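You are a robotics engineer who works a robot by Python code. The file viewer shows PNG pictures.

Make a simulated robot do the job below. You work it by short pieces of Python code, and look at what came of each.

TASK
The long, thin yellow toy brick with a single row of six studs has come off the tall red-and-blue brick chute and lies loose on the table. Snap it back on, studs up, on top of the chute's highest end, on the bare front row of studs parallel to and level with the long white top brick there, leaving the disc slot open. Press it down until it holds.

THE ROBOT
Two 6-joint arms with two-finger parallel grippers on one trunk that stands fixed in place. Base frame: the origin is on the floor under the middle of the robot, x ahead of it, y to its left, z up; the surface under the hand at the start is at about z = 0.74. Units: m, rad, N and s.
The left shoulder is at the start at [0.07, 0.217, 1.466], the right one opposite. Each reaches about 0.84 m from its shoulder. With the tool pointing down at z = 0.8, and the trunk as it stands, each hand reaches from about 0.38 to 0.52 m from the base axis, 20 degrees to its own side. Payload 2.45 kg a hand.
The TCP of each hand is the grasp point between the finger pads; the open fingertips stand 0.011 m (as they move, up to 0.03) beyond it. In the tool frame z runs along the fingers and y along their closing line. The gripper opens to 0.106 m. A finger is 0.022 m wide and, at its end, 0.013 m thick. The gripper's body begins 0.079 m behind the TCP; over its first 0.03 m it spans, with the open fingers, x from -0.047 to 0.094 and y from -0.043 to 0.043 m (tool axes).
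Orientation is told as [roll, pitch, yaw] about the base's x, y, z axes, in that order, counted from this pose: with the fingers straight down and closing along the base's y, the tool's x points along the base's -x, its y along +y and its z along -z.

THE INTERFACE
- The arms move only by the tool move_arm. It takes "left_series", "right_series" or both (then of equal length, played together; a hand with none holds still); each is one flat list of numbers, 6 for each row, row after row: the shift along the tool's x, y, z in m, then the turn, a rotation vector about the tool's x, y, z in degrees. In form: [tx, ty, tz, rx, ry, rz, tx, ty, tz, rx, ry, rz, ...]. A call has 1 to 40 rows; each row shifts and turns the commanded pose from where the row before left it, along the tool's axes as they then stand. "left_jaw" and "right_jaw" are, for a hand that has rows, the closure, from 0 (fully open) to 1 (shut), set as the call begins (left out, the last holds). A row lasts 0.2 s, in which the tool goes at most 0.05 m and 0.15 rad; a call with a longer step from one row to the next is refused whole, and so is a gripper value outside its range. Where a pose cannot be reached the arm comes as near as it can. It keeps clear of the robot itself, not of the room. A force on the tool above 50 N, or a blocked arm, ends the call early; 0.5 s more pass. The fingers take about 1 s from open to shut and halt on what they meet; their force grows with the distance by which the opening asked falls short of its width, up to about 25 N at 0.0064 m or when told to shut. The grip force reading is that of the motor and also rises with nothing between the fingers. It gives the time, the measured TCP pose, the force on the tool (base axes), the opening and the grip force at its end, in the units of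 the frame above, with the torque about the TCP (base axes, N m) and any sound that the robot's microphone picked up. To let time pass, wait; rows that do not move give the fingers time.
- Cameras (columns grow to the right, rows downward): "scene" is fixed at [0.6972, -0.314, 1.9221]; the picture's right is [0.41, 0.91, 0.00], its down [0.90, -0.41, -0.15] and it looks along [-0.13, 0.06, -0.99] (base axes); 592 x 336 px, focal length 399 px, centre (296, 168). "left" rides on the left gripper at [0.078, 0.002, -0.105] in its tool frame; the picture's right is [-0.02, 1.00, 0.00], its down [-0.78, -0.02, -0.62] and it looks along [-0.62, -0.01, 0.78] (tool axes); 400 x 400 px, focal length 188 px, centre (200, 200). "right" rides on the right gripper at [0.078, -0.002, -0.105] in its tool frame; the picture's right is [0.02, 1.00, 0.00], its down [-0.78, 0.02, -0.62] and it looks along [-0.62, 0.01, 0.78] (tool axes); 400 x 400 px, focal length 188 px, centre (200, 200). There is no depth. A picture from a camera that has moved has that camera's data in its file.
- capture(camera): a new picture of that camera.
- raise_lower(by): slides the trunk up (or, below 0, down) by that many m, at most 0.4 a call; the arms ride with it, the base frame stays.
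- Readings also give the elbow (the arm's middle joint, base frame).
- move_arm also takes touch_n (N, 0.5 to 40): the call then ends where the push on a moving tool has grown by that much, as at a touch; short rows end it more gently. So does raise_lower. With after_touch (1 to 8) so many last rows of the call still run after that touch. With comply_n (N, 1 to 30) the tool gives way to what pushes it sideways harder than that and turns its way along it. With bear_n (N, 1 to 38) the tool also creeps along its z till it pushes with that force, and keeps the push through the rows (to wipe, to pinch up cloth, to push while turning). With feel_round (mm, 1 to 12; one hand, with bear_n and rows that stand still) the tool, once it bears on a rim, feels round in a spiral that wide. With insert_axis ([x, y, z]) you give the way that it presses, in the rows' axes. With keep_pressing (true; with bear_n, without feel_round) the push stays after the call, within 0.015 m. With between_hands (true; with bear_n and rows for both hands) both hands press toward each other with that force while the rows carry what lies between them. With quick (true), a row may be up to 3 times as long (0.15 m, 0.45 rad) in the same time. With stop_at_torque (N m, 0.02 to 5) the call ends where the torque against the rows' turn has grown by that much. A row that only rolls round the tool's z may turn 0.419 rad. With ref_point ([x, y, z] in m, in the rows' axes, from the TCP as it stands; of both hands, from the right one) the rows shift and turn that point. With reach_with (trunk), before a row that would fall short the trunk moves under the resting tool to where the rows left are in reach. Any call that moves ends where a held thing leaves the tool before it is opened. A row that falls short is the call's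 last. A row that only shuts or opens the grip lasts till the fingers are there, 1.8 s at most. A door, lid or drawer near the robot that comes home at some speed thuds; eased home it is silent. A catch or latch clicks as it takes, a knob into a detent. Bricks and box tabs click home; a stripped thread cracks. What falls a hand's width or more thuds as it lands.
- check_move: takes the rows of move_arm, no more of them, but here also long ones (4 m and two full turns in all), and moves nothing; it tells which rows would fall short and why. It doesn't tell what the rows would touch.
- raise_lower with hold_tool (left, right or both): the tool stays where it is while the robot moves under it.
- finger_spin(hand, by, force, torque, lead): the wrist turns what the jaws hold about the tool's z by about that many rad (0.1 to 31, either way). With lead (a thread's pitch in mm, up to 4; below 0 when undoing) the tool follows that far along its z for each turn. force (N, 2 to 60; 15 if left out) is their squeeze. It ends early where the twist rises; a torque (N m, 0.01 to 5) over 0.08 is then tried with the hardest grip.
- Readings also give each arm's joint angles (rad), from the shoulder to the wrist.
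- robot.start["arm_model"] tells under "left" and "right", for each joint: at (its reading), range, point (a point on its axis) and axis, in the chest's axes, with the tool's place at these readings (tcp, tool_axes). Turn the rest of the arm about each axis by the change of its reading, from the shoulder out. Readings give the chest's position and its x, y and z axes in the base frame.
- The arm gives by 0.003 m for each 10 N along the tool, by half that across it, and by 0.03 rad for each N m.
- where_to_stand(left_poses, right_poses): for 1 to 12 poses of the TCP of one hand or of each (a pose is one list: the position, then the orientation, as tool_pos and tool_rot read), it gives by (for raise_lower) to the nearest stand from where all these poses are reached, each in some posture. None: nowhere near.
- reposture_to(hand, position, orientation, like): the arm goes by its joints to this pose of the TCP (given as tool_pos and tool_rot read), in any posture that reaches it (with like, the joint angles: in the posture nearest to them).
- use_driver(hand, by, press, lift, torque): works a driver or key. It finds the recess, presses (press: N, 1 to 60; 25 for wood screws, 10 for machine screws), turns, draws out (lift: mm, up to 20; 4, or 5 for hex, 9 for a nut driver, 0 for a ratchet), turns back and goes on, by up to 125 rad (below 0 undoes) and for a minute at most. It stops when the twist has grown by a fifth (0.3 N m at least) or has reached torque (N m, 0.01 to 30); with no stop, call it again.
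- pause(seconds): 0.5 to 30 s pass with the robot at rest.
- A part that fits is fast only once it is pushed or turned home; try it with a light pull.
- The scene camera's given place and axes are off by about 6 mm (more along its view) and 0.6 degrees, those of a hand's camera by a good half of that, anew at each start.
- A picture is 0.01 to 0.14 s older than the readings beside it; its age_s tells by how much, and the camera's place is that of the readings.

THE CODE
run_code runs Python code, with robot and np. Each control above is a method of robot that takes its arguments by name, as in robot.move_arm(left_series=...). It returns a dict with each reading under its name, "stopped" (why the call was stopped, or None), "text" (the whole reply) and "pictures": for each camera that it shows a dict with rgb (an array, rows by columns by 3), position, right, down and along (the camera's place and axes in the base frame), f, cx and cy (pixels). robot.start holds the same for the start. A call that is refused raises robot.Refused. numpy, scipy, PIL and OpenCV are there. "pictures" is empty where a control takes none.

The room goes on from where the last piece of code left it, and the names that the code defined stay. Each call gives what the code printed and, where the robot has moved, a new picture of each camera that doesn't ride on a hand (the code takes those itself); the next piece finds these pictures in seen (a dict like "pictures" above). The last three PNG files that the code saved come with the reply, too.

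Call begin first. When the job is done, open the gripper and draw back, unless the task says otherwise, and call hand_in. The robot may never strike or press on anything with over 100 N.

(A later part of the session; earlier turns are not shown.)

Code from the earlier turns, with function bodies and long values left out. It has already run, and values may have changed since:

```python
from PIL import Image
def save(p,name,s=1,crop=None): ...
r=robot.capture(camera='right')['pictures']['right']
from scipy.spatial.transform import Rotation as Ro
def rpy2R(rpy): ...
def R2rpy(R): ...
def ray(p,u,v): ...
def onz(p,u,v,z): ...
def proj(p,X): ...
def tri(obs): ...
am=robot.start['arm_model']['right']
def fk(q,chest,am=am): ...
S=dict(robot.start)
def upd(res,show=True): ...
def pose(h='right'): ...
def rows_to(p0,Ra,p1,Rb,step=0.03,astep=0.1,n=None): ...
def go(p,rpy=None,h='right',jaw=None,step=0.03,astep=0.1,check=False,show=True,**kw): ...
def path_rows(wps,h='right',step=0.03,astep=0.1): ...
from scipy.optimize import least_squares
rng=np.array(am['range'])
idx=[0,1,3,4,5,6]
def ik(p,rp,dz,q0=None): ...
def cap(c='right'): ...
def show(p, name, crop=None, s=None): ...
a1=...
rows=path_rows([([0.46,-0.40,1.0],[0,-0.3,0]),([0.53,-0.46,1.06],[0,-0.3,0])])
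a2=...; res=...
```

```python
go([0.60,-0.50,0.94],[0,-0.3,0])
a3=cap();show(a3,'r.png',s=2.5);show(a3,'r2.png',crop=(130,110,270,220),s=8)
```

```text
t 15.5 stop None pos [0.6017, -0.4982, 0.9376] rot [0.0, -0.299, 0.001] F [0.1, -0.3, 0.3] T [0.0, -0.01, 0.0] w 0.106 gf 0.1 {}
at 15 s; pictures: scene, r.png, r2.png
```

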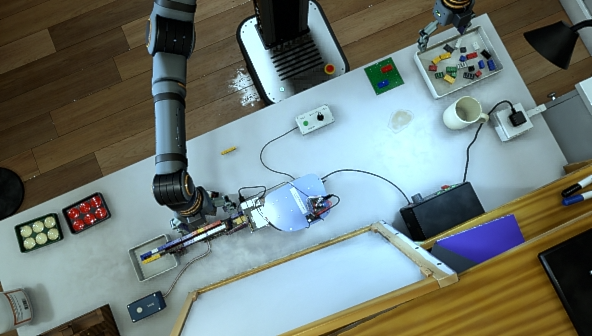

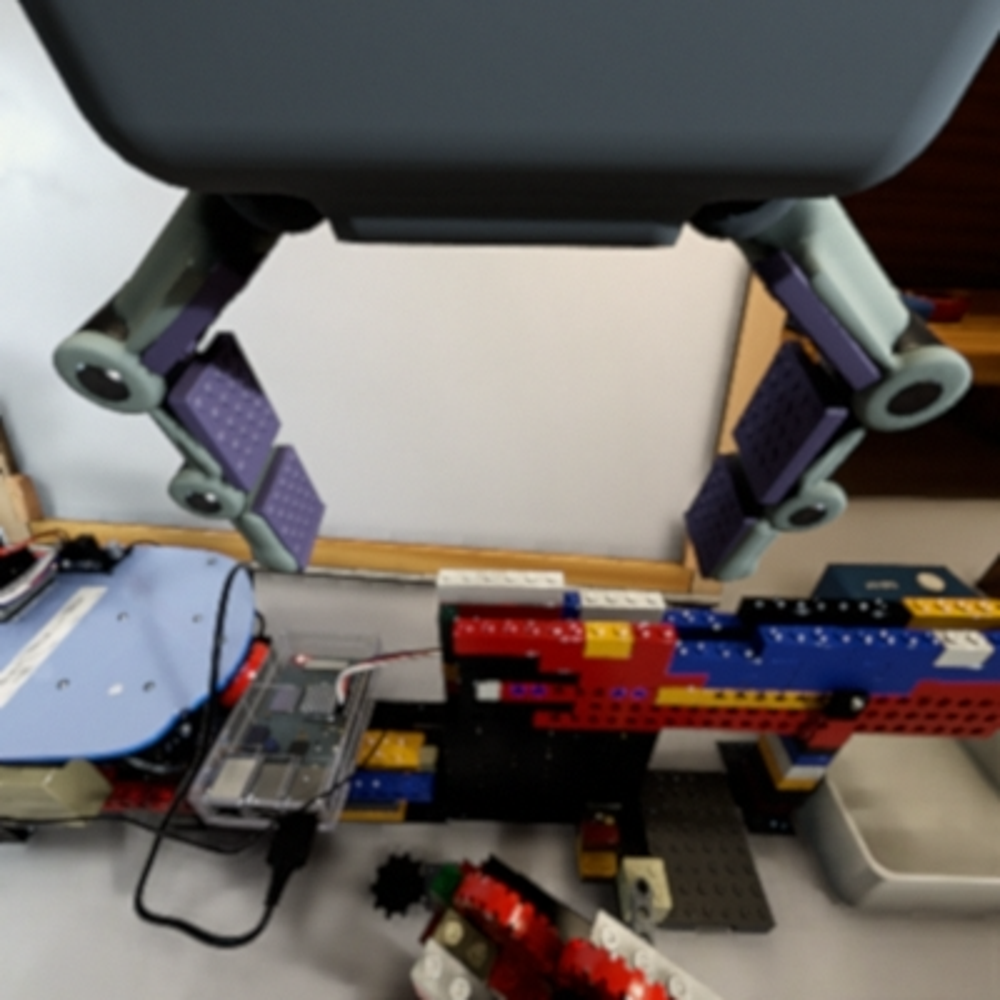

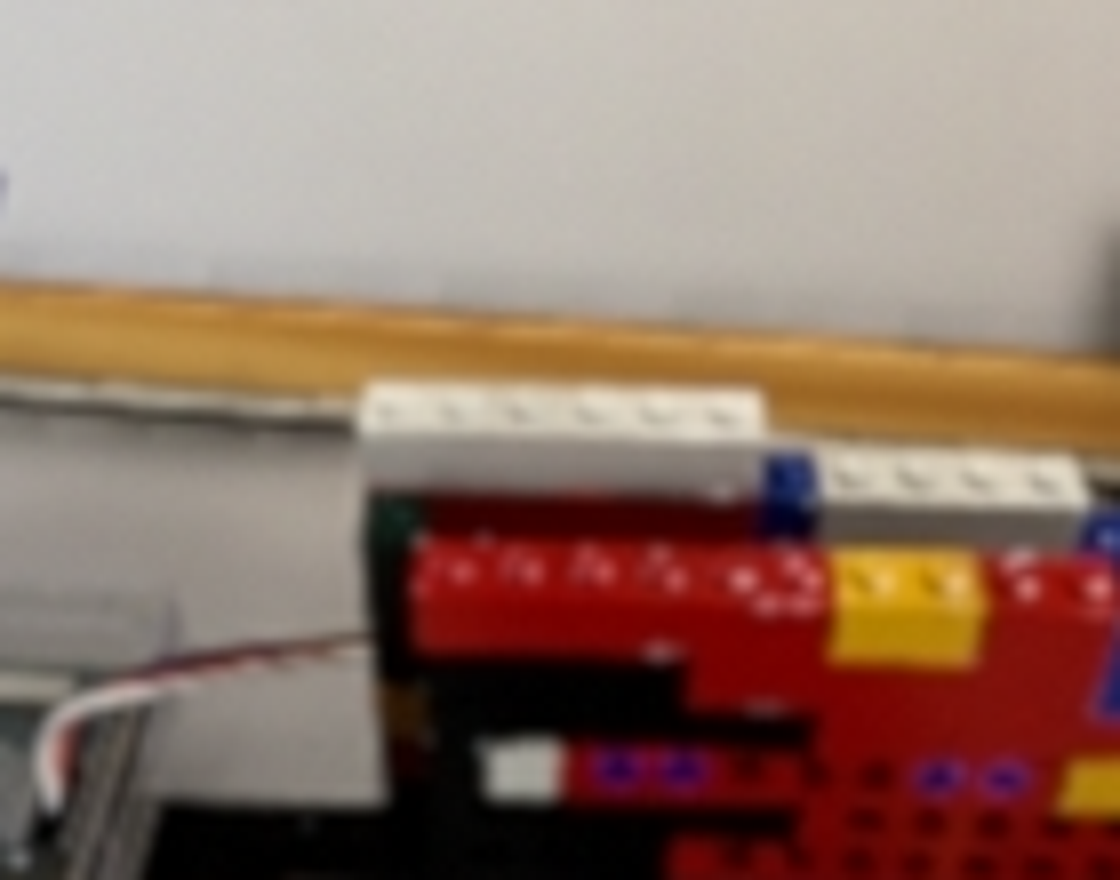

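```python
print(tri([(a2,399.5-529/2.5,399.5-540/2.5),(a3,399.5-439/2.5,399.5-573/2.5)]))
print(tri([(a2,399.5-614/2.5,399.5-542/2.5),(a3,399.5-564/2.5,399.5-575/2.5)]))
print('disc top',tri([(a1,399.5-690/2.5,399.5-421/2.5),(a2,399.5-590/2.5,399.5-707/2.5)]))
res=go([0.645,-0.50,0.935],[0,-0.4,0],check=True)
if 'every row' in res['text']:
    go([0.645,-0.50,0.935],[0,-0.4,0])
    a4=cap();show(a4,'r.png',s=2.5);show(a4,'r2.png',crop=(110,40,270,170),s=7)
```

```text
(array([ 0.6317, -0.4762,  0.8842]), [array([0.3, 0.7]), array([-0.4, -1.1])])
(array([ 0.6402, -0.5276,  0.8767]), [array([0.4, 0.5]), array([-0.5, -0.8])])
disc top (array([ 0.5381, -0.5009,  0.8672]), [array([0.3, 0.1]), array([-0.3, -0.2])])
every row is in reach
t 16.7 stop None pos [0.6427, -0.5003, 0.9344] rot [0.004, -0.399, -0.006] F [0.0, -0.1, -0.9] T [-0.02, 0.01, 0.02] w 0.106 gf 0.2 {}
at 17 s; pictures: scene, r.png, r2.png
```

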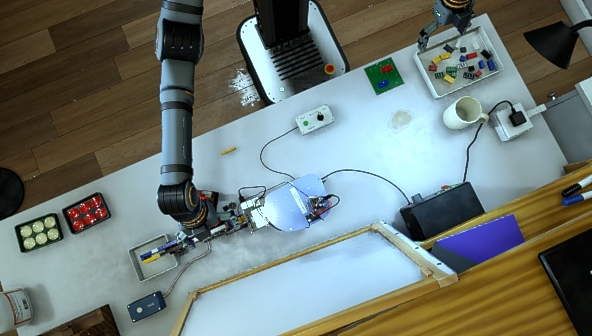

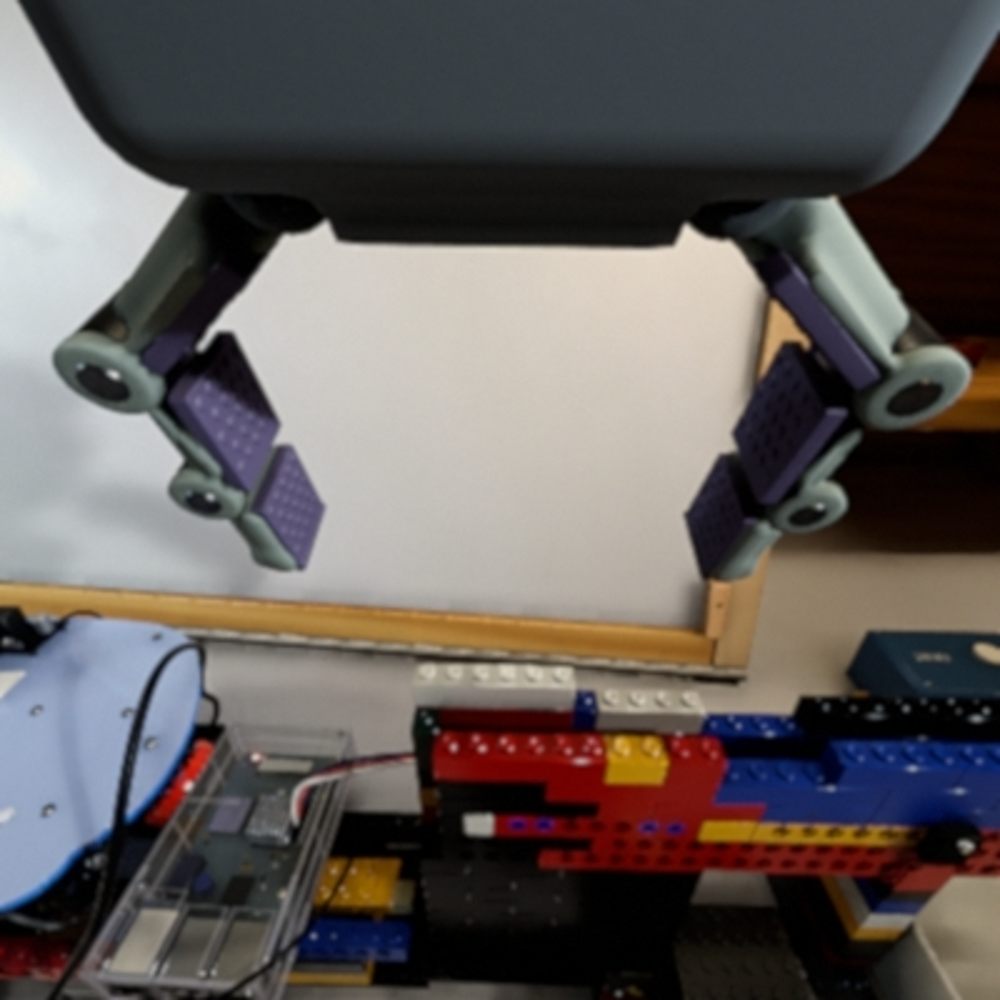

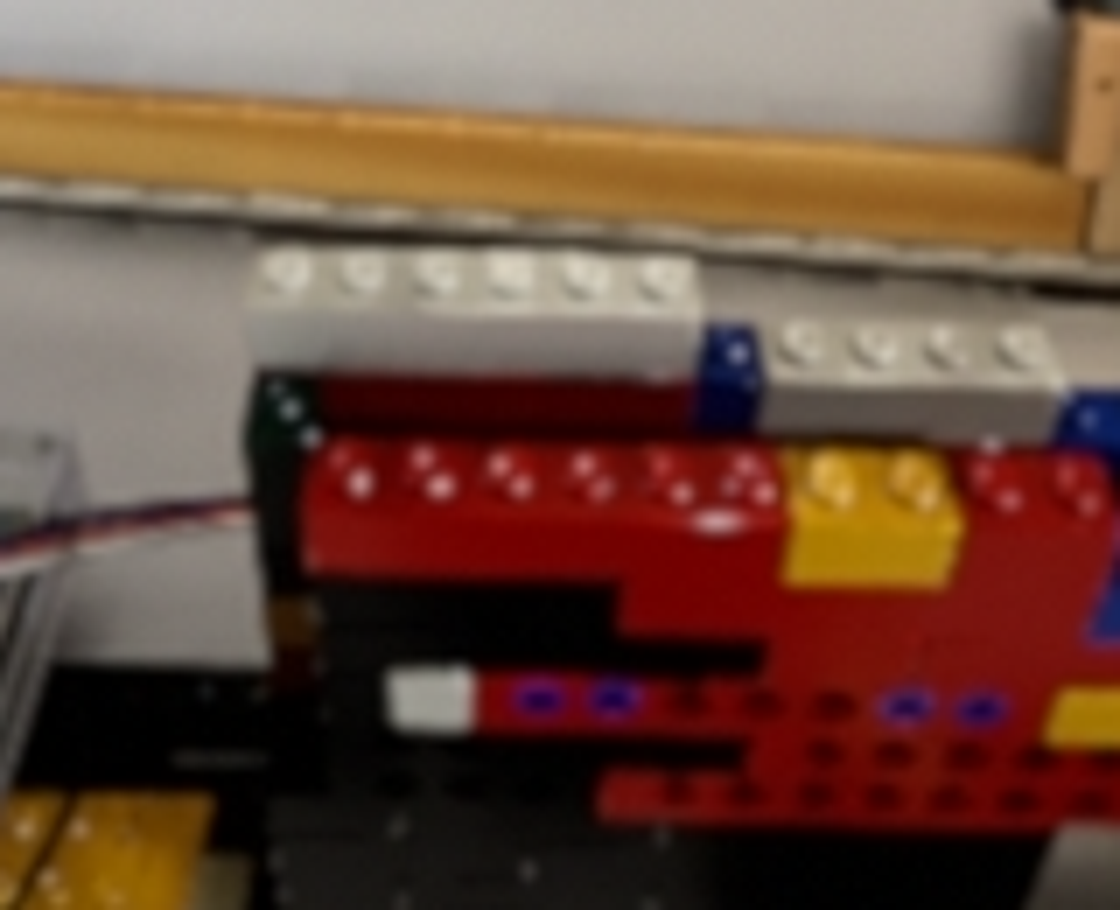

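```python
import cv2
go([0.64,-0.52,0.915],[0,-0.45,0]);a5=cap()
go([0.615,-0.495,0.915],[0,-0.3,0]);a6=cap()
def box_edges(x0,x1,y0,y1,z0,z1):
    P=lambda x,y,z:np.array([x,y,z])/1000
    return [(P(x0,y0,z1),P(x0,y1,z1)),(P(x1,y0,z1),P(x1,y1,z1)),(P(x0,y0,z1),P(x1,y0,z1)),(P(x0,y1,z1),P(x1,y1,z1)),(P(x0,y0,z0),P(x0,y1,z0)),(P(x0,y0,z0),P(x0,y0,z1)),(P(x0,y1,z0),P(x0,y1,z1))]
CH=box_edges(12,20,12,-36,0,9.6)+box_edges(12,20,-44,-76,-9.6,0)+box_edges(-4,4,4,-44,-9.6,0)+box_edges(-4,4,-44,-60,-9.6,0)+box_edges(-4,4,-60,-76,-9.6,0)
def T(x): return np.array(x[:3]),Ro.from_rotvec(x[3:6]).as_matrix()
def c2(crop,s,a,b): return (crop[2]-a/s,crop[3]-b/s)
cr=(110,40,270,170)
pts4=[((12,12,0),(250,370)),((12,-36,0),(700,376)),((20,-36,9.6),(697,258)),((20,12,9.6),(255,250)),((-4,4,-9.6),(305,575)),((-4,-44,-9.6),(783,586)),((-4,-60,-9.6),(948,588)),((-4,-60,0),(964,520)),((4,-44,0),(780,452)),((20,-76,0),(1040,332)),((12,-76,0),(1068,388))]
cr3=(130,110,270,220)
pts3=[((12,12,0),(368,488)),((12,-36,0),(762,497)),((20,-36,9.6),(760,392)),((20,12,9.6),(368,383)),((-4,4,-9.6),(415,655)),((-4,-44,-9.6),(832,661)),((-4,-60,-9.6),(977,665)),((-4,-60,0),(987,603)),((4,-44,0),(830,550)),((20,-76,0),(1072,458)),((12,-76,0),(1092,507))]
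def fitpts(p,pts,cr,s,x0,free=(0,1,2,5)):
    x0=np.array(x0,float)
    def f(y):
        x=x0.copy();x[list(free)]=y;t,Rr=T(x)
        return np.concatenate([proj(p,t+Rr@np.array(m)/1000)-c2(cr,s,*q) for m,q in pts])
    so=least_squares(f,x0[list(free)]);x=x0.copy();x[list(free)]=so.x
    return x,np.sqrt(np.mean(so.fun**2))
x4=fitpts(a4,pts4,cr,7,[0.62,-0.49,0.87,0,0,0]);print(x4)
x3=fitpts(a3,pts3,cr3,8,[0.62,-0.49,0.87,0,0,0]);print(x3)
def overlay(p,items,name,crop,s,gamma=1.0):
    a=np.asarray(p['rgb']).astype(float)/255
    im=Image.fromarray((a**gamma*255).astype('uint8')).crop(crop).rotate(180);im=np.array(im.resize((im.width*s,im.height*s),Image.BICUBIC))
    for x,E,col in items:
        t,Rr=T(x) if len(x)==6 else x
        for A,B in E:
            q=[proj(p,t+Rr@Z) for Z in (A,B)]
            q=[(int(round(((crop[2]-u)*s-.5)*16)),int(round(((crop[3]-v)*s-.5)*16))) for u,v in q]
            cv2.line(im,q[0],q[1],col,1,cv2.LINE_AA,4)
    Image.fromarray(im).save(name)
overlay(a5,[(x4[0],CH,(0,255,0))],'r.png',(130,50,300,170),7,0.7)
overlay(a6,[(x4[0],CH,(0,255,0))],'r2.png',(100,90,270,210),7,0.7)
```

```text
t 17.6 stop None pos [0.6413, -0.5214, 0.9177] rot [0.0, -0.451, 0.002] F [0.1, 0.7, -0.4] T [-0.02, -0.02, 0.02] w 0.106 gf 0.1 {}
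t 19.4 stop None pos [0.6131, -0.4955, 0.9155] rot [-0.005, -0.303, -0.004] F [0.0, 0.1, 0.0] T [-0.02, 0.0, -0.01] w 0.106 gf 0.0 {}
(array([ 0.6112, -0.4877,  0.8778,  0.    ,  0.    , -0.0045]), np.float64(0.4820394117458813))
(array([ 0.6106, -0.488 ,  0.8792,  0.    ,  0.    , -0.0022]), np.float64(0.3464645740653127))
at 19 s; pictures: scene, r.png, r2.png
```

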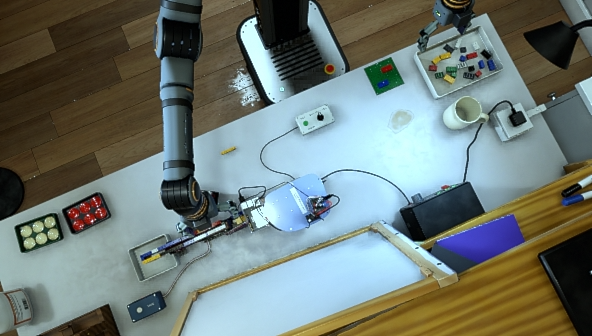

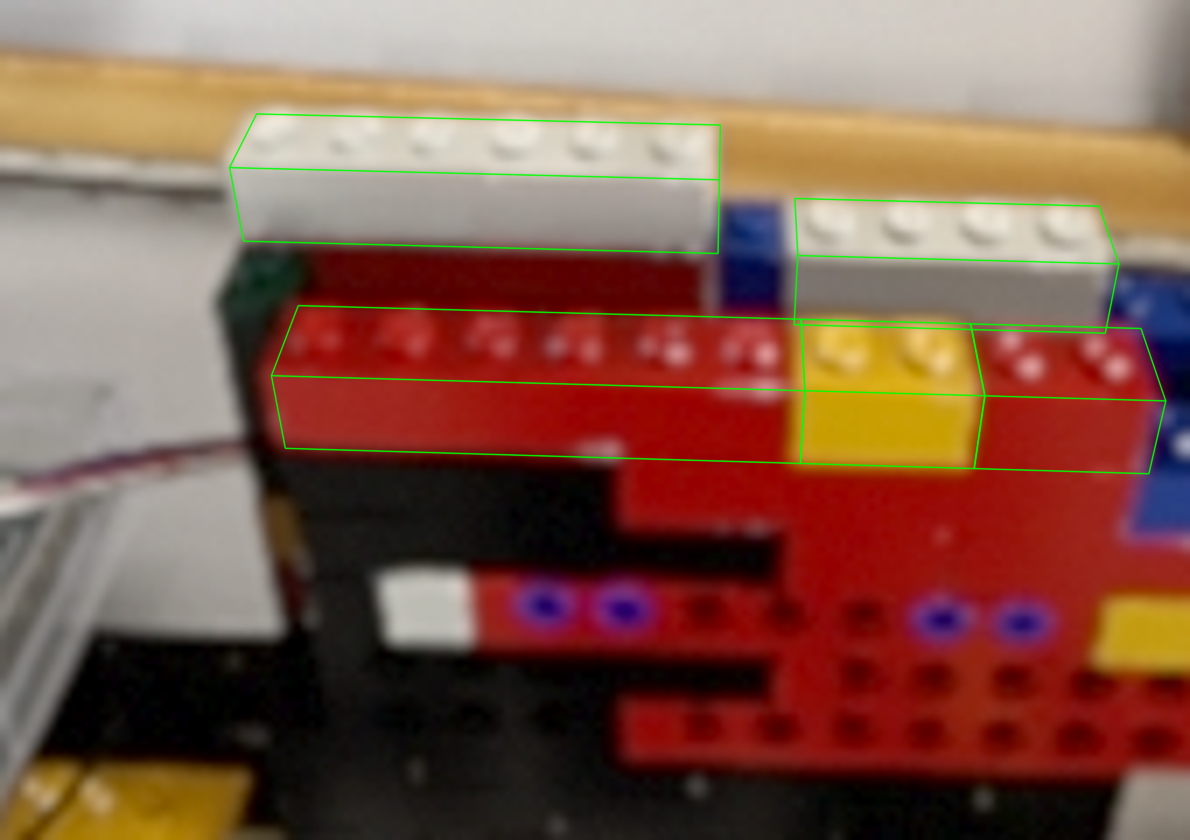

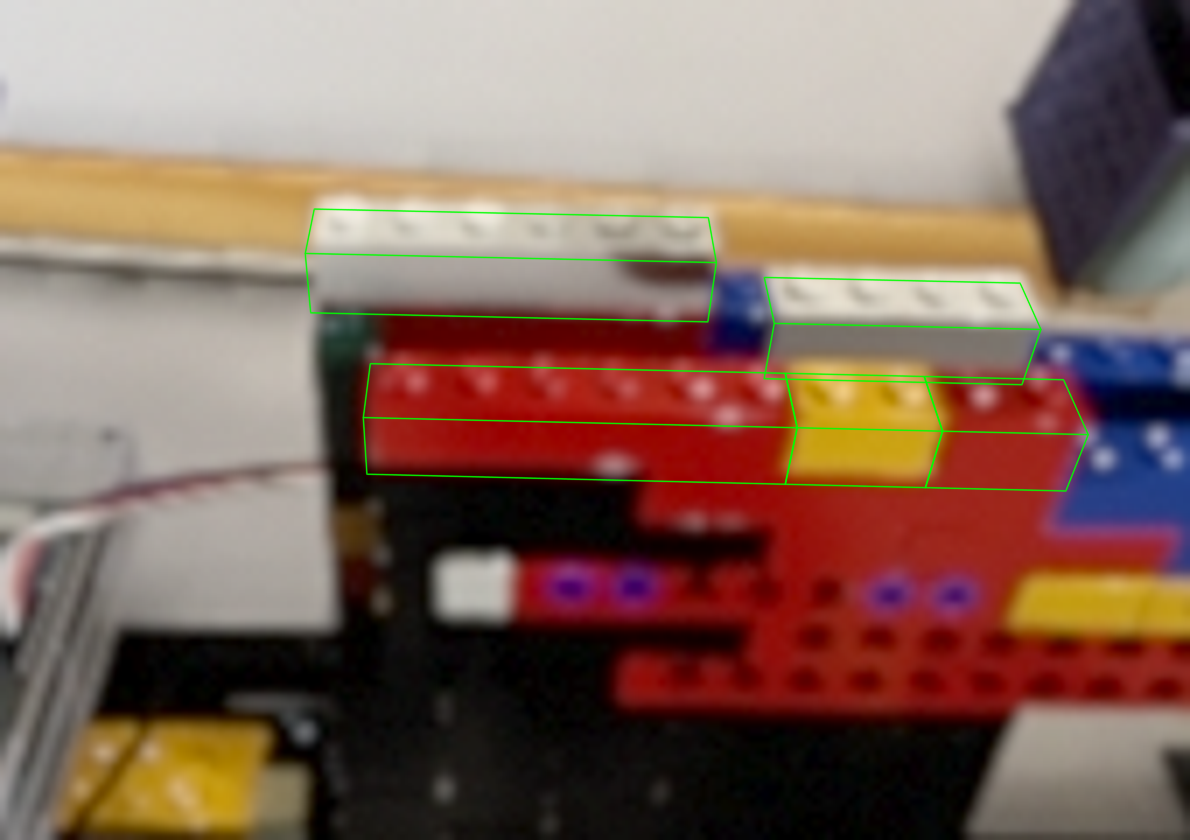

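```python
PITCH=-0.25
rows=path_rows([([0.59,-0.49,0.96],[0,-0.3,0]),([0.48,-0.39,0.95],[0,-0.3,0]),([0.42,-0.385,0.86],[0,PITCH,0]),([0.41,-0.40,0.81],[0,PITCH,0])])
res=robot.check_move(right_series=rows);print(res['text'])
if 'every row' in res['text']:
    upd(robot.move_arm(right_series=rows,right_jaw=0.4))
    b1=cap();show(b1,'r.png',s=2.5);show(b1,'r2.png',crop=(140,90,260,220),s=8)
```

```text
every row is in reach
t 23.3 stop None pos [0.4123, -0.3976, 0.8084] rot [0.002, -0.25, 0.005] F [-0.7, 1.0, -0.2] T [0.01, -0.01, -0.02] w 0.0641 gf 0.2 {}
at 23 s; pictures: scene, r.png, r2.png
```

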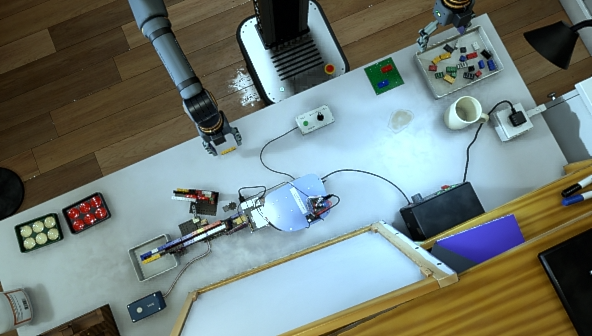

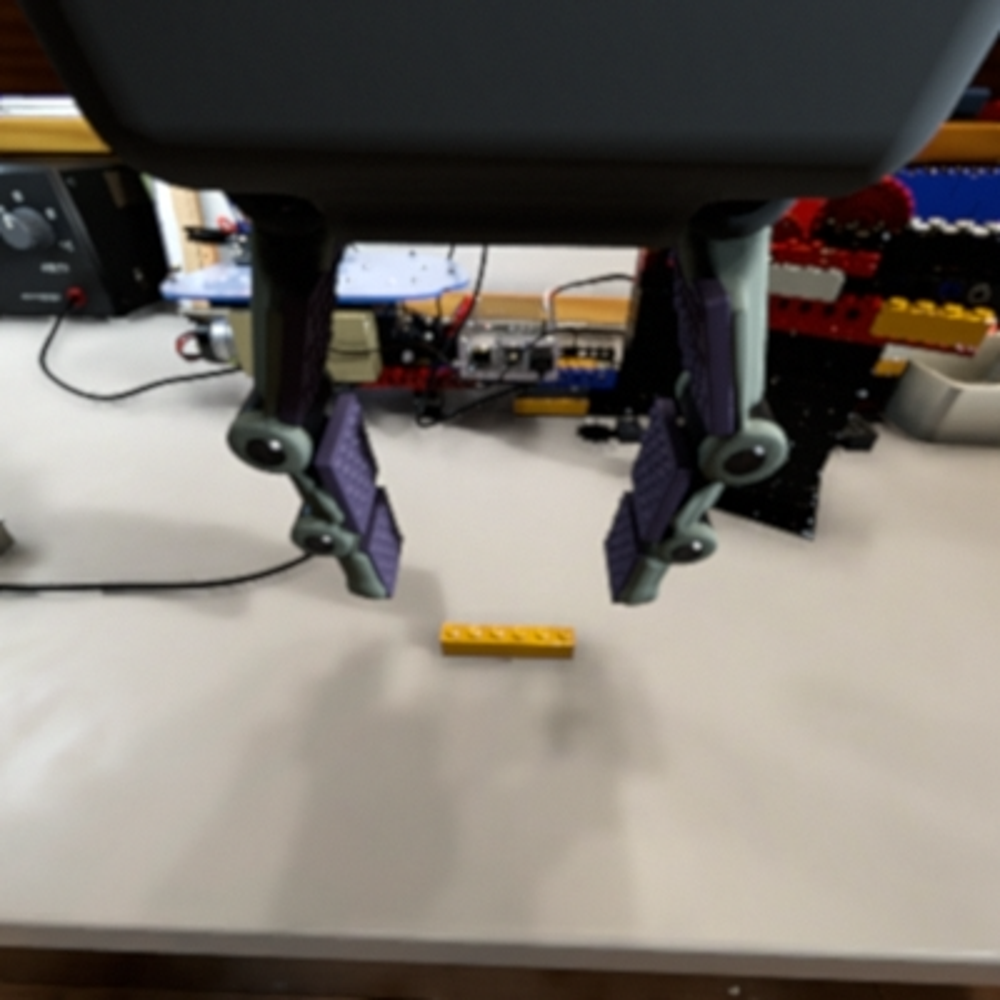

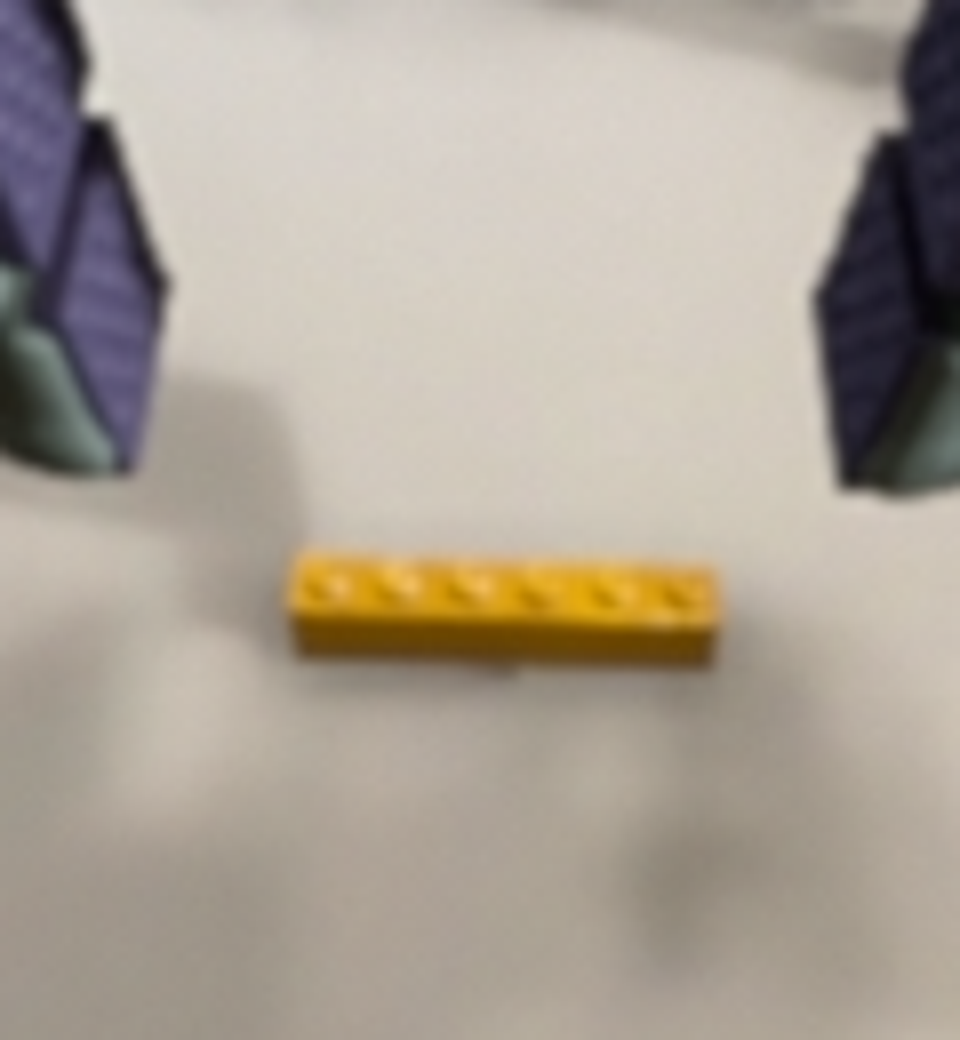

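```python
BR=box_edges(-3.9,3.9,23.9,-23.9,0,9.6)
crb=(140,90,260,220)
ptsb=[((-3.9,23.9,0),(297,657)),((-3.9,-23.9,0),(716,668)),((-3.9,23.9,9.6),(288,612)),((-3.9,-23.9,9.6),(724,624)),((3.9,23.9,9.6),(298,553)),((3.9,-23.9,9.6),(718,566))]
xb=fitpts(b1,ptsb,crb,8,[0.415,-0.40,0.74,0,0,0]);print(xb)
print(tri([(b1,*c2(crb,8,506,662)),(a1,400-505/2.5,400-764/2.5),(r,246.8,144)]))
def camtool(p):
    Rt=rpy2R(p['tr']);return dict(position=Rt.T@(p['position']-p['tp']),right=Rt.T@p['right'],down=Rt.T@p['down'],along=Rt.T@p['along'],f=p['f'],cx=p['cx'],cy=p['cy'])
ct=camtool(b1);print(ct)
def pair(ct,q1,q2,w):
    o,d1=ray(ct,*q1);o,d2=ray(ct,*q2)
    d1=d1/(d1@ct['along']);d2=d2/(d2@ct['along']);k=w/np.linalg.norm(d1-d2)
    return o+k*d1,o+k*d2
for q1,q2 in (((130,472),(840,488)),((168,285),(815,295)),((52,320),(922,335)),((105,120),(880,133))):
    print(pair(ct,c2(crb,8,*q1),c2(crb,8,*q2),0.0641))
overlay(b1,[(xb[0],BR,(0,0,255))],'r.png',(160,120,240,170),12)
```

```text
(array([ 0.4164, -0.4015,  0.7407,  0.    ,  0.    , -0.0049]), np.float64(0.2976990680021936))
(array([ 0.4117, -0.4005,  0.7446]), [array([1.2, 1.3]), array([0.2, 1.2]), array([-0.6, -1.1])])
{'position': array([ 0.0776, -0.0026, -0.1044]), 'right': array([ 0.0215,  0.9998, -0.0006]), 'down': array([-0.7835,  0.0164, -0.6211]), 'along': array([-0.621 ,  0.0139,  0.7836]), 'f': 187.6, 'cx': 200.0, 'cy': 200.0}
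(array([0.0162, 0.0304, 0.0193]), array([ 0.016 , -0.0337,  0.0202]))
(array([-0.0043,  0.0302,  0.0198]), array([-0.0049, -0.0339,  0.0205]))
(array([ 0.0189,  0.0303, -0.0104]), array([ 0.0184, -0.0338, -0.0097]))
(array([-0.0014,  0.0302, -0.0092]), array([-0.0019, -0.0339, -0.0085]))
at 23 s; pictures: r.png
```

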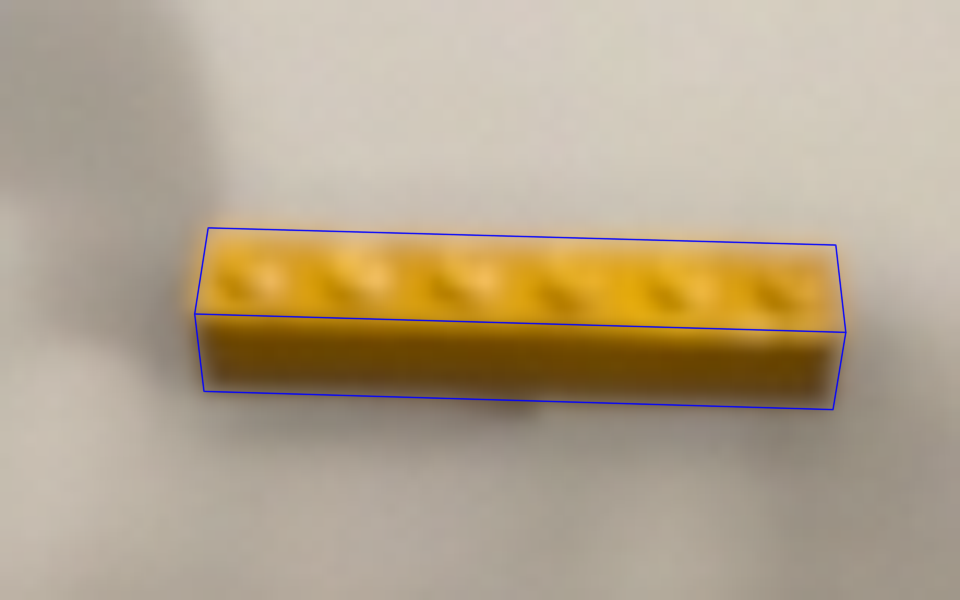

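```python
RP=rpy2R([0,PITCH,0])
go([0.38,-0.40,0.785],RP,jaw=0.555)
def shift(d,n=1,**kw):
    p0,Ra=pose();rows=rows_to(p0,Ra,p0+np.array(d,float),Ra,n=n)
    return upd(robot.move_arm(right_series=rows,**kw))
res=shift([0,0,-0.03],n=20,touch_n=2.0);print(res['text'])
b2=cap();show(b2,'r2.png',crop=(140,120,260,230),s=8)
```

```text
t 24.3 stop None pos [0.3797, -0.4006, 0.7851] rot [0.002, -0.247, 0.005] F [0.0, -0.9, -1.0] T [0.01, -0.04, 0.03] w 0.0467 gf 0.1 {}
t 27.3 stop stopped in row 13 (right hand): the force on the tool changed by as much as was asked; the commanded pose now lies on the row's line, as far along as the tool got pos [0.3779, -0.4016, 0.77] rot [0.002, -0.247, 0.005] F [1.1, 0.3, 0.4] T [-0.02, 0.0, 0.07] w 0.0469 gf 0.0 {}
time_s: 27.3
left_tool_pos: [0.4192, 0.2411, 0.9514]
left_tool_rot: [0.001, -0.257, 0.007]
left_contact_force: [0.3, -0.2, -0.6]
left_ft_torque: [-0.02, 0.0, 0.01]
left_grip_width: 0.106
left_grip_force: 0.0
left_joint angles: [-0.094, 0.194, 0.0, 2.211, 0.187, -1.847, 0.126]
left_elbow: [0.0709, 0.2742, 1.0206]
right_tool_pos: [0.3779, -0.4016, 0.77]
right_tool_rot: [0.002, -0.247, 0.005]
right_contact_force: [1.1, 0.3, 0.4]
right_ft_torque: [-0.02, 0.0, 0.07]
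right_grip_width: 0.0469
right_grip_force: 0.0
right_joint angles: [-0.351, 0.682, 0.0, 1.679, 0.644, -1.056, 0.073]
right_elbow: [0.0176, -0.4079, 1.0929]
right joints allow a turn about the tool's z of: [2.793, -2.967]
trunk travel left (down, up): [-0.789, 0.151]
chest position: [0.0016, -0.0007, 1.3171]
chest axes: [[1.0, 0.0, -0.0016], [0.0, 1.0, 0.0007], [0.0016, -0.0007, 1.0]]
stopped in row 13 (right hand): the force on the tool changed by as much as was asked; the commanded pose now lies on the row's line, as far along as the tool got
at 27 s; pictures: scene, r2.png
```

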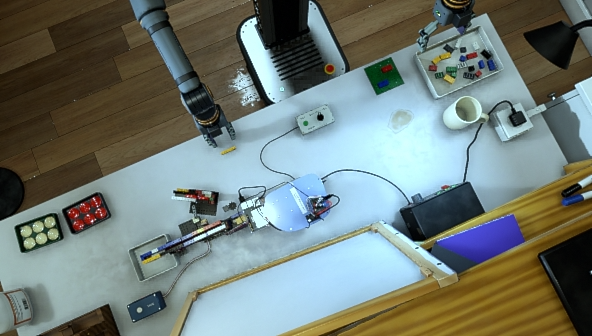

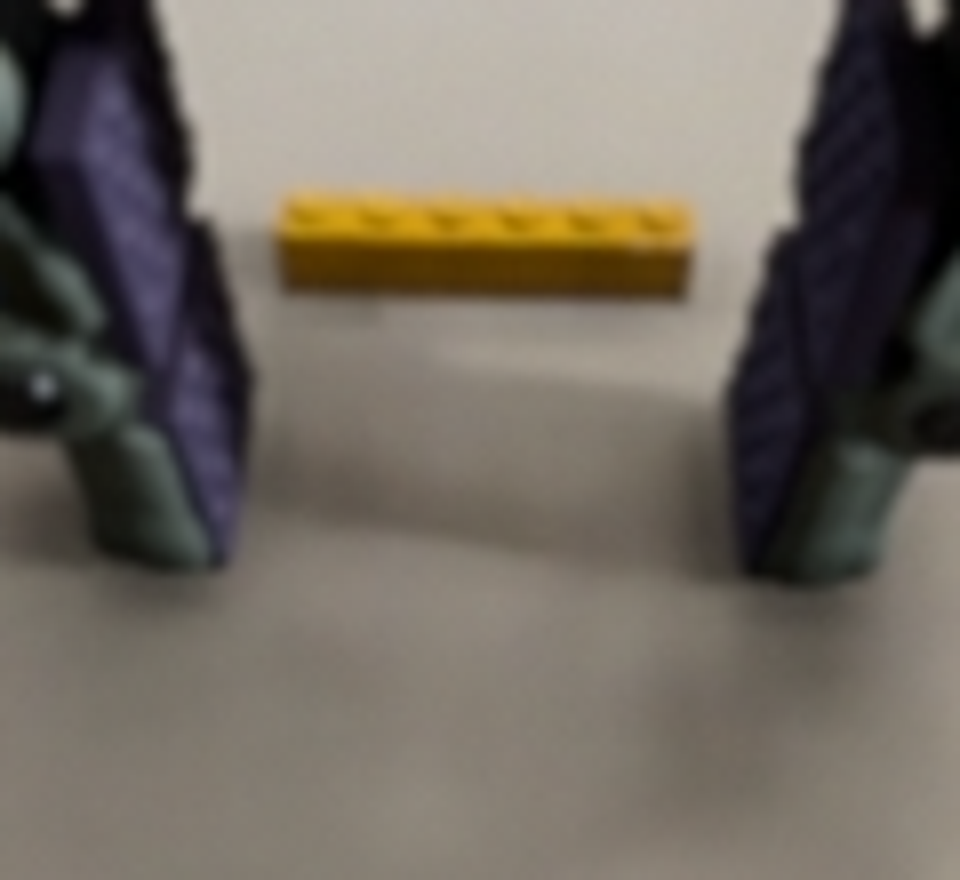

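```python
def nudge(d,rot=(0,0,0),still=3,**kw):
    p0,Ra=pose();rows=[float(v) for v in list(Ra.T@np.array(d,float))+list(np.degrees(Ra.T@np.array(rot,float)))]+[0.]*6*still
    return upd(robot.move_arm(right_series=rows,**kw))
upd(robot.pause(seconds=1))
for i in range(4):
    res=nudge([0,0,-0.0008])
    if res['right_contact_force'][2]>4: break
b3=cap()
```

```text
t 28.3 stop None pos [0.3791, -0.4003, 0.771] rot [0.002, -0.247, 0.005] F [0.8, 0.6, 0.3] T [0.0, -0.02, 0.0] w 0.0467 gf 0.0 {}
t 29.1 stop None pos [0.379, -0.4003, 0.7709] rot [0.001, -0.247, 0.005] F [0.2, 1.4, 2.1] T [-0.06, 0.01, -0.02] w 0.0472 gf 0.1 {}
t 30.0 stop None pos [0.3789, -0.4004, 0.7709] rot [0.002, -0.251, 0.003] F [1.1, 0.6, 5.2] T [-0.02, -0.01, -0.04] w 0.0472 gf 0.9 {}
at 30 s; pictures: scene
```

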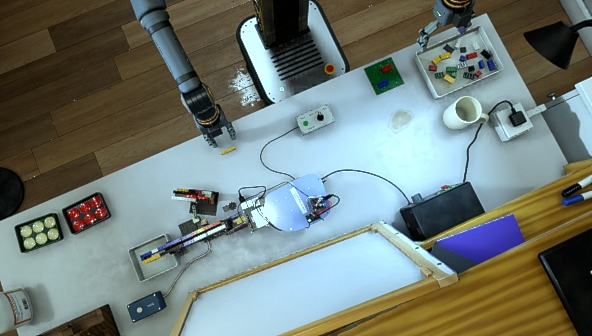

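```python
nudge([0,0,0.02],still=0)
crb2=(140,120,260,230)
ptsb2=[((-3.9,23.9,0),(284,291)),((-3.9,-23.9,0),(688,299)),((-3.9,23.9,9.6),(277,236)),((-3.9,-23.9,9.6),(695,244)),((3.9,23.9,9.6),(286,197)),((3.9,-23.9,9.6),(688,205))]
xb2=fitpts(b2,ptsb2,crb2,8,[0.415,-0.40,0.74,0,0,0]);print(xb2,xb)
print(tri([(b1,*c2(crb,8,506,662)),(b2,*c2(crb2,8,486,295))]))
for z in (0.738,0.741,0.744):
    A=(onz(b2,*c2(crb2,8,222,567),z)+onz(b2,*c2(crb2,8,750,575),z))/2
    print(z,'tip corner',A,'tool',RP.T@(A-b2['tp']),'w',np.linalg.norm(onz(b2,*c2(crb2,8,222,567),z)-onz(b2,*c2(crb2,8,750,575),z)),'brick front edge',onz(b2,*c2(crb2,8,486,295),z),onz(b1,*c2(crb,8,506,662),z))
ct=camtool(b2)
for q1,q2 in (((222,567),(750,575)),((252,375),(728,385))):
    print(pair(ct,c2(crb2,8,*q1),c2(crb2,8,*q2),0.0469))
print(b2['tp'],b2['position'])
```

```text
t 30.8 stop None pos [0.3769, -0.4007, 0.7886] rot [0.001, -0.247, 0.003] F [0.0, -0.1, -0.7] T [0.01, 0.0, 0.02] w 0.0469 gf 0.1 {}
(array([ 0.4185, -0.4017,  0.7391,  0.    ,  0.    , -0.002 ]), np.float64(0.41151242661135934)) (array([ 0.4164, -0.4015,  0.7407,  0.    ,  0.    , -0.0049]), np.float64(0.2976990680021936))
(array([ 0.4122, -0.4017,  0.7421]), [array([-0.2,  0. ]), array([ 0.2, -0. ])])
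0.738 tip corner [ 0.3746 -0.4027  0.738 ] tool [ 0.0111 -0.0011  0.0302] w 0.0518165811247629 brick front edge [ 0.4172 -0.4018  0.738 ] [ 0.415  -0.4016  0.738 ]
0.741 tip corner [ 0.3721 -0.4028  0.741 ] tool [ 0.0128 -0.0012  0.0267] w 0.05046601862802712 brick front edge [ 0.4136 -0.4019  0.741 ] [ 0.4129 -0.4016  0.741 ]
0.744 tip corner [ 0.3695 -0.4028  0.744 ] tool [ 0.0145 -0.0012  0.0231] w 0.04911545613129133 brick front edge [ 0.4099 -0.402   0.744 ] [ 0.4109 -0.4016  0.744 ]
(array([0.0175, 0.0221, 0.0171]), array([ 0.0171, -0.0248,  0.0176]))
(array([-0.0039,  0.0221,  0.0187]), array([-0.0041, -0.0248,  0.0193]))
[ 0.3779 -0.4016  0.77  ] [ 0.2772 -0.4044  0.8531]
at 31 s; pictures: scene
```

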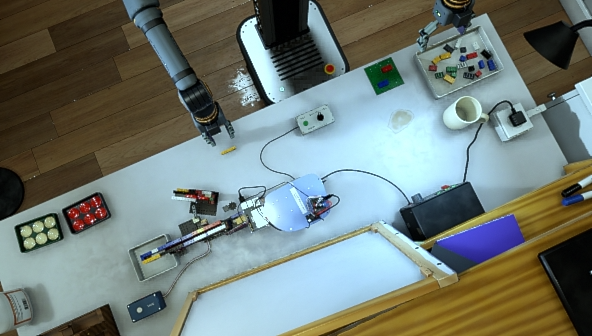

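```python
go([0.411,-0.4007,0.795],RP,jaw=0.41)
go([0.411,-0.4007,0.778],RP,step=0.004)
upd(robot.pause(seconds=0.7))
go([0.411,-0.4007,0.7725],RP,step=0.002,touch_n=4)
upd(robot.pause(seconds=0.7))
b4=cap();show(b4,'r2.png',crop=(135,120,265,230),s=8)
```

```text
t 31.9 stop None pos [0.4122, -0.4012, 0.798] rot [0.001, -0.251, -0.005] F [0.1, 0.1, 0.2] T [0.02, -0.04, -0.02] w 0.062 gf 0.1 {}
t 33.4 stop None pos [0.4127, -0.402, 0.7751] rot [0.003, -0.255, 0.001] F [0.4, -0.2, 0.7] T [-0.03, 0.03, 0.01] w 0.062 gf 0.1 {}
t 34.1 stop None pos [0.4127, -0.4018, 0.775] rot [0.003, -0.255, 0.001] F [0.6, 0.4, -0.6] T [0.01, -0.01, 0.0] w 0.062 gf 0.0 {}
t 35.1 stop None pos [0.4105, -0.4002, 0.7744] rot [-0.006, -0.248, 0.005] F [-0.4, 0.4, -0.8] T [-0.04, 0.01, 0.0] w 0.062 gf 0.0 {}
t 35.8 stop None pos [0.4104, -0.4001, 0.7742] rot [-0.006, -0.248, 0.005] F [-0.5, -0.4, 0.6] T [0.04, 0.01, -0.02] w 0.062 gf 0.0 {}
at 36 s; pictures: scene, r2.png
```

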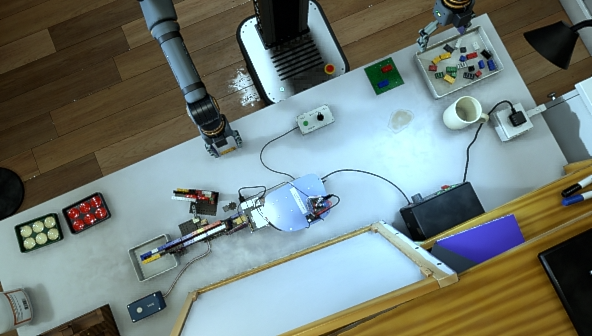

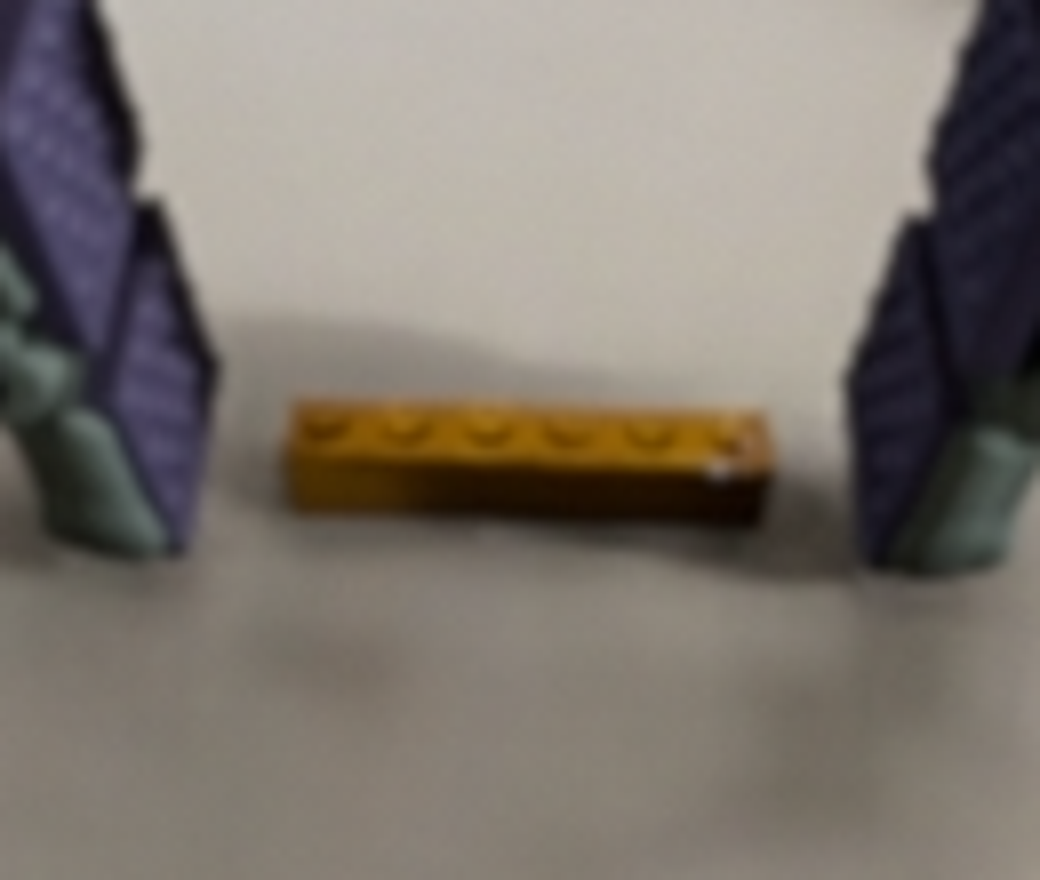

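```python
nudge([0,0,-0.002],rot=(0.003,0,-0.002),still=4)
upd(robot.pause(seconds=0.7))
```

```text
t 36.8 stop None pos [0.4108, -0.399, 0.7731] rot [-0.005, -0.246, -0.004] F [0.4, 0.0, 0.0] T [0.06, 0.02, -0.01] w 0.062 gf 0.1 {}
t 37.5 stop None pos [0.4108, -0.399, 0.7731] rot [-0.005, -0.246, -0.004] F [-0.2, -0.1, -1.0] T [0.04, -0.03, -0.01] w 0.062 gf 0.1 {}
at 38 s; pictures: scene
```

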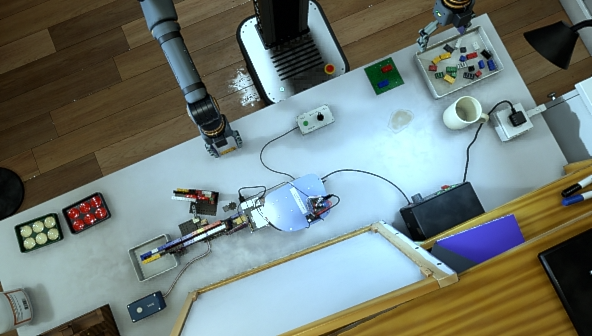

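```python
nudge([0,-0.001,-0.0012],rot=(0.002,0,0.001),still=4)
upd(robot.move_arm(right_series=[0.]*6*4,right_jaw=0.505))
b5=cap();show(b5,'r.png',crop=(135,120,265,230),s=8)
```

```text
t 38.6 stop None pos [0.4115, -0.4005, 0.7704] rot [-0.005, -0.248, -0.004] F [0.3, 0.3, -0.8] T [-0.03, 0.0, -0.01] w 0.062 gf 0.0 {}
t 39.8 stop None pos [0.4113, -0.4005, 0.7709] rot [0.002, -0.248, -0.006] F [0.3, -0.1, 0.3] T [-0.02, -0.01, 0.02] w 0.0519 gf 0.1 {}
at 40 s; pictures: scene, r.png
```

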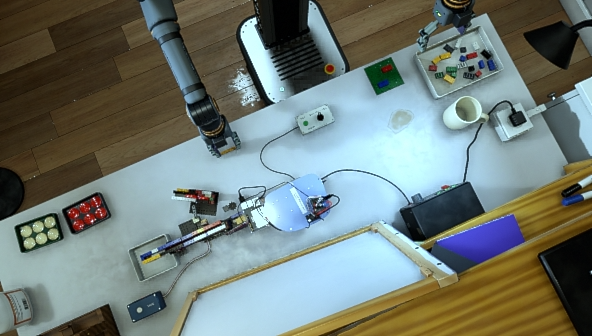

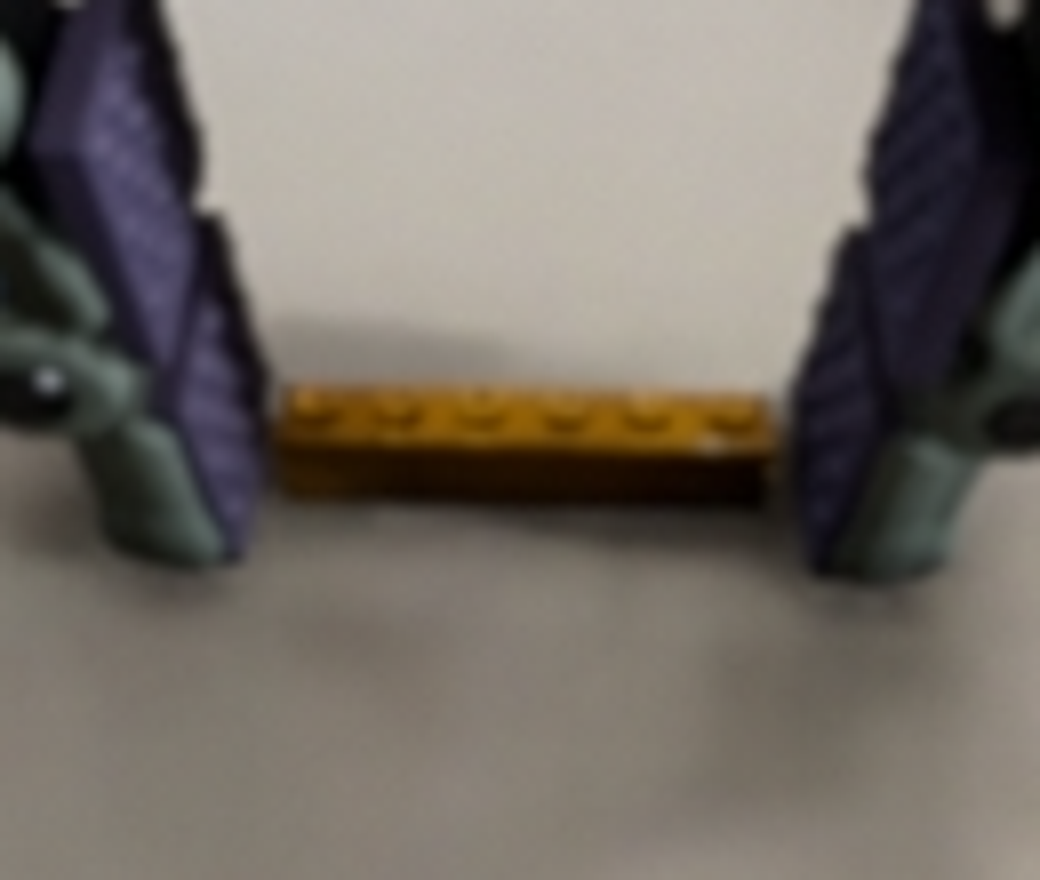

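```python
nudge([0,0,0.0005],still=2)
upd(robot.move_arm(right_series=[0.]*6*5,right_jaw=0.63))
upd(robot.move_arm(right_series=[0.]*6*4,right_jaw=1.0))
b6=cap();show(b6,'r.png',crop=(135,120,265,230),s=8)
shift([0,0,0.03],n=6)
upd(robot.pause(seconds=0.6))
b7=cap();show(b7,'r2.png',crop=(135,120,265,230),s=8)
```

```text
t 40.5 stop None pos [0.4102, -0.4013, 0.7714] rot [0.002, -0.248, -0.006] F [0.5, 1.1, 1.5] T [-0.01, -0.01, 0.04] w 0.0519 gf 0.0 {}
t 42.1 stop None pos [0.41, -0.4013, 0.7719] rot [-0.002, -0.244, -0.002] F [0.9, 0.1, 0.8] T [0.0, 0.01, 0.0] w 0.0476 gf 24.5 {}
t 43.1 stop None pos [0.41, -0.4013, 0.7719] rot [-0.002, -0.244, -0.002] F [0.5, 0.4, 0.3] T [0.02, -0.03, 0.02] w 0.0476 gf 24.7 {}
t 44.8 stop None pos [0.4112, -0.4009, 0.7994] rot [-0.002, -0.244, -0.002] F [0.2, 0.0, 0.5] T [-0.05, -0.01, -0.01] w 0.0476 gf 25.1 {}
t 45.4 stop None pos [0.4111, -0.401, 0.7995] rot [-0.002, -0.244, -0.002] F [0.4, -0.4, 0.1] T [-0.02, 0.01, -0.01] w 0.0476 gf 24.5 {}
at 45 s; pictures: scene, r.png, r2.png
```

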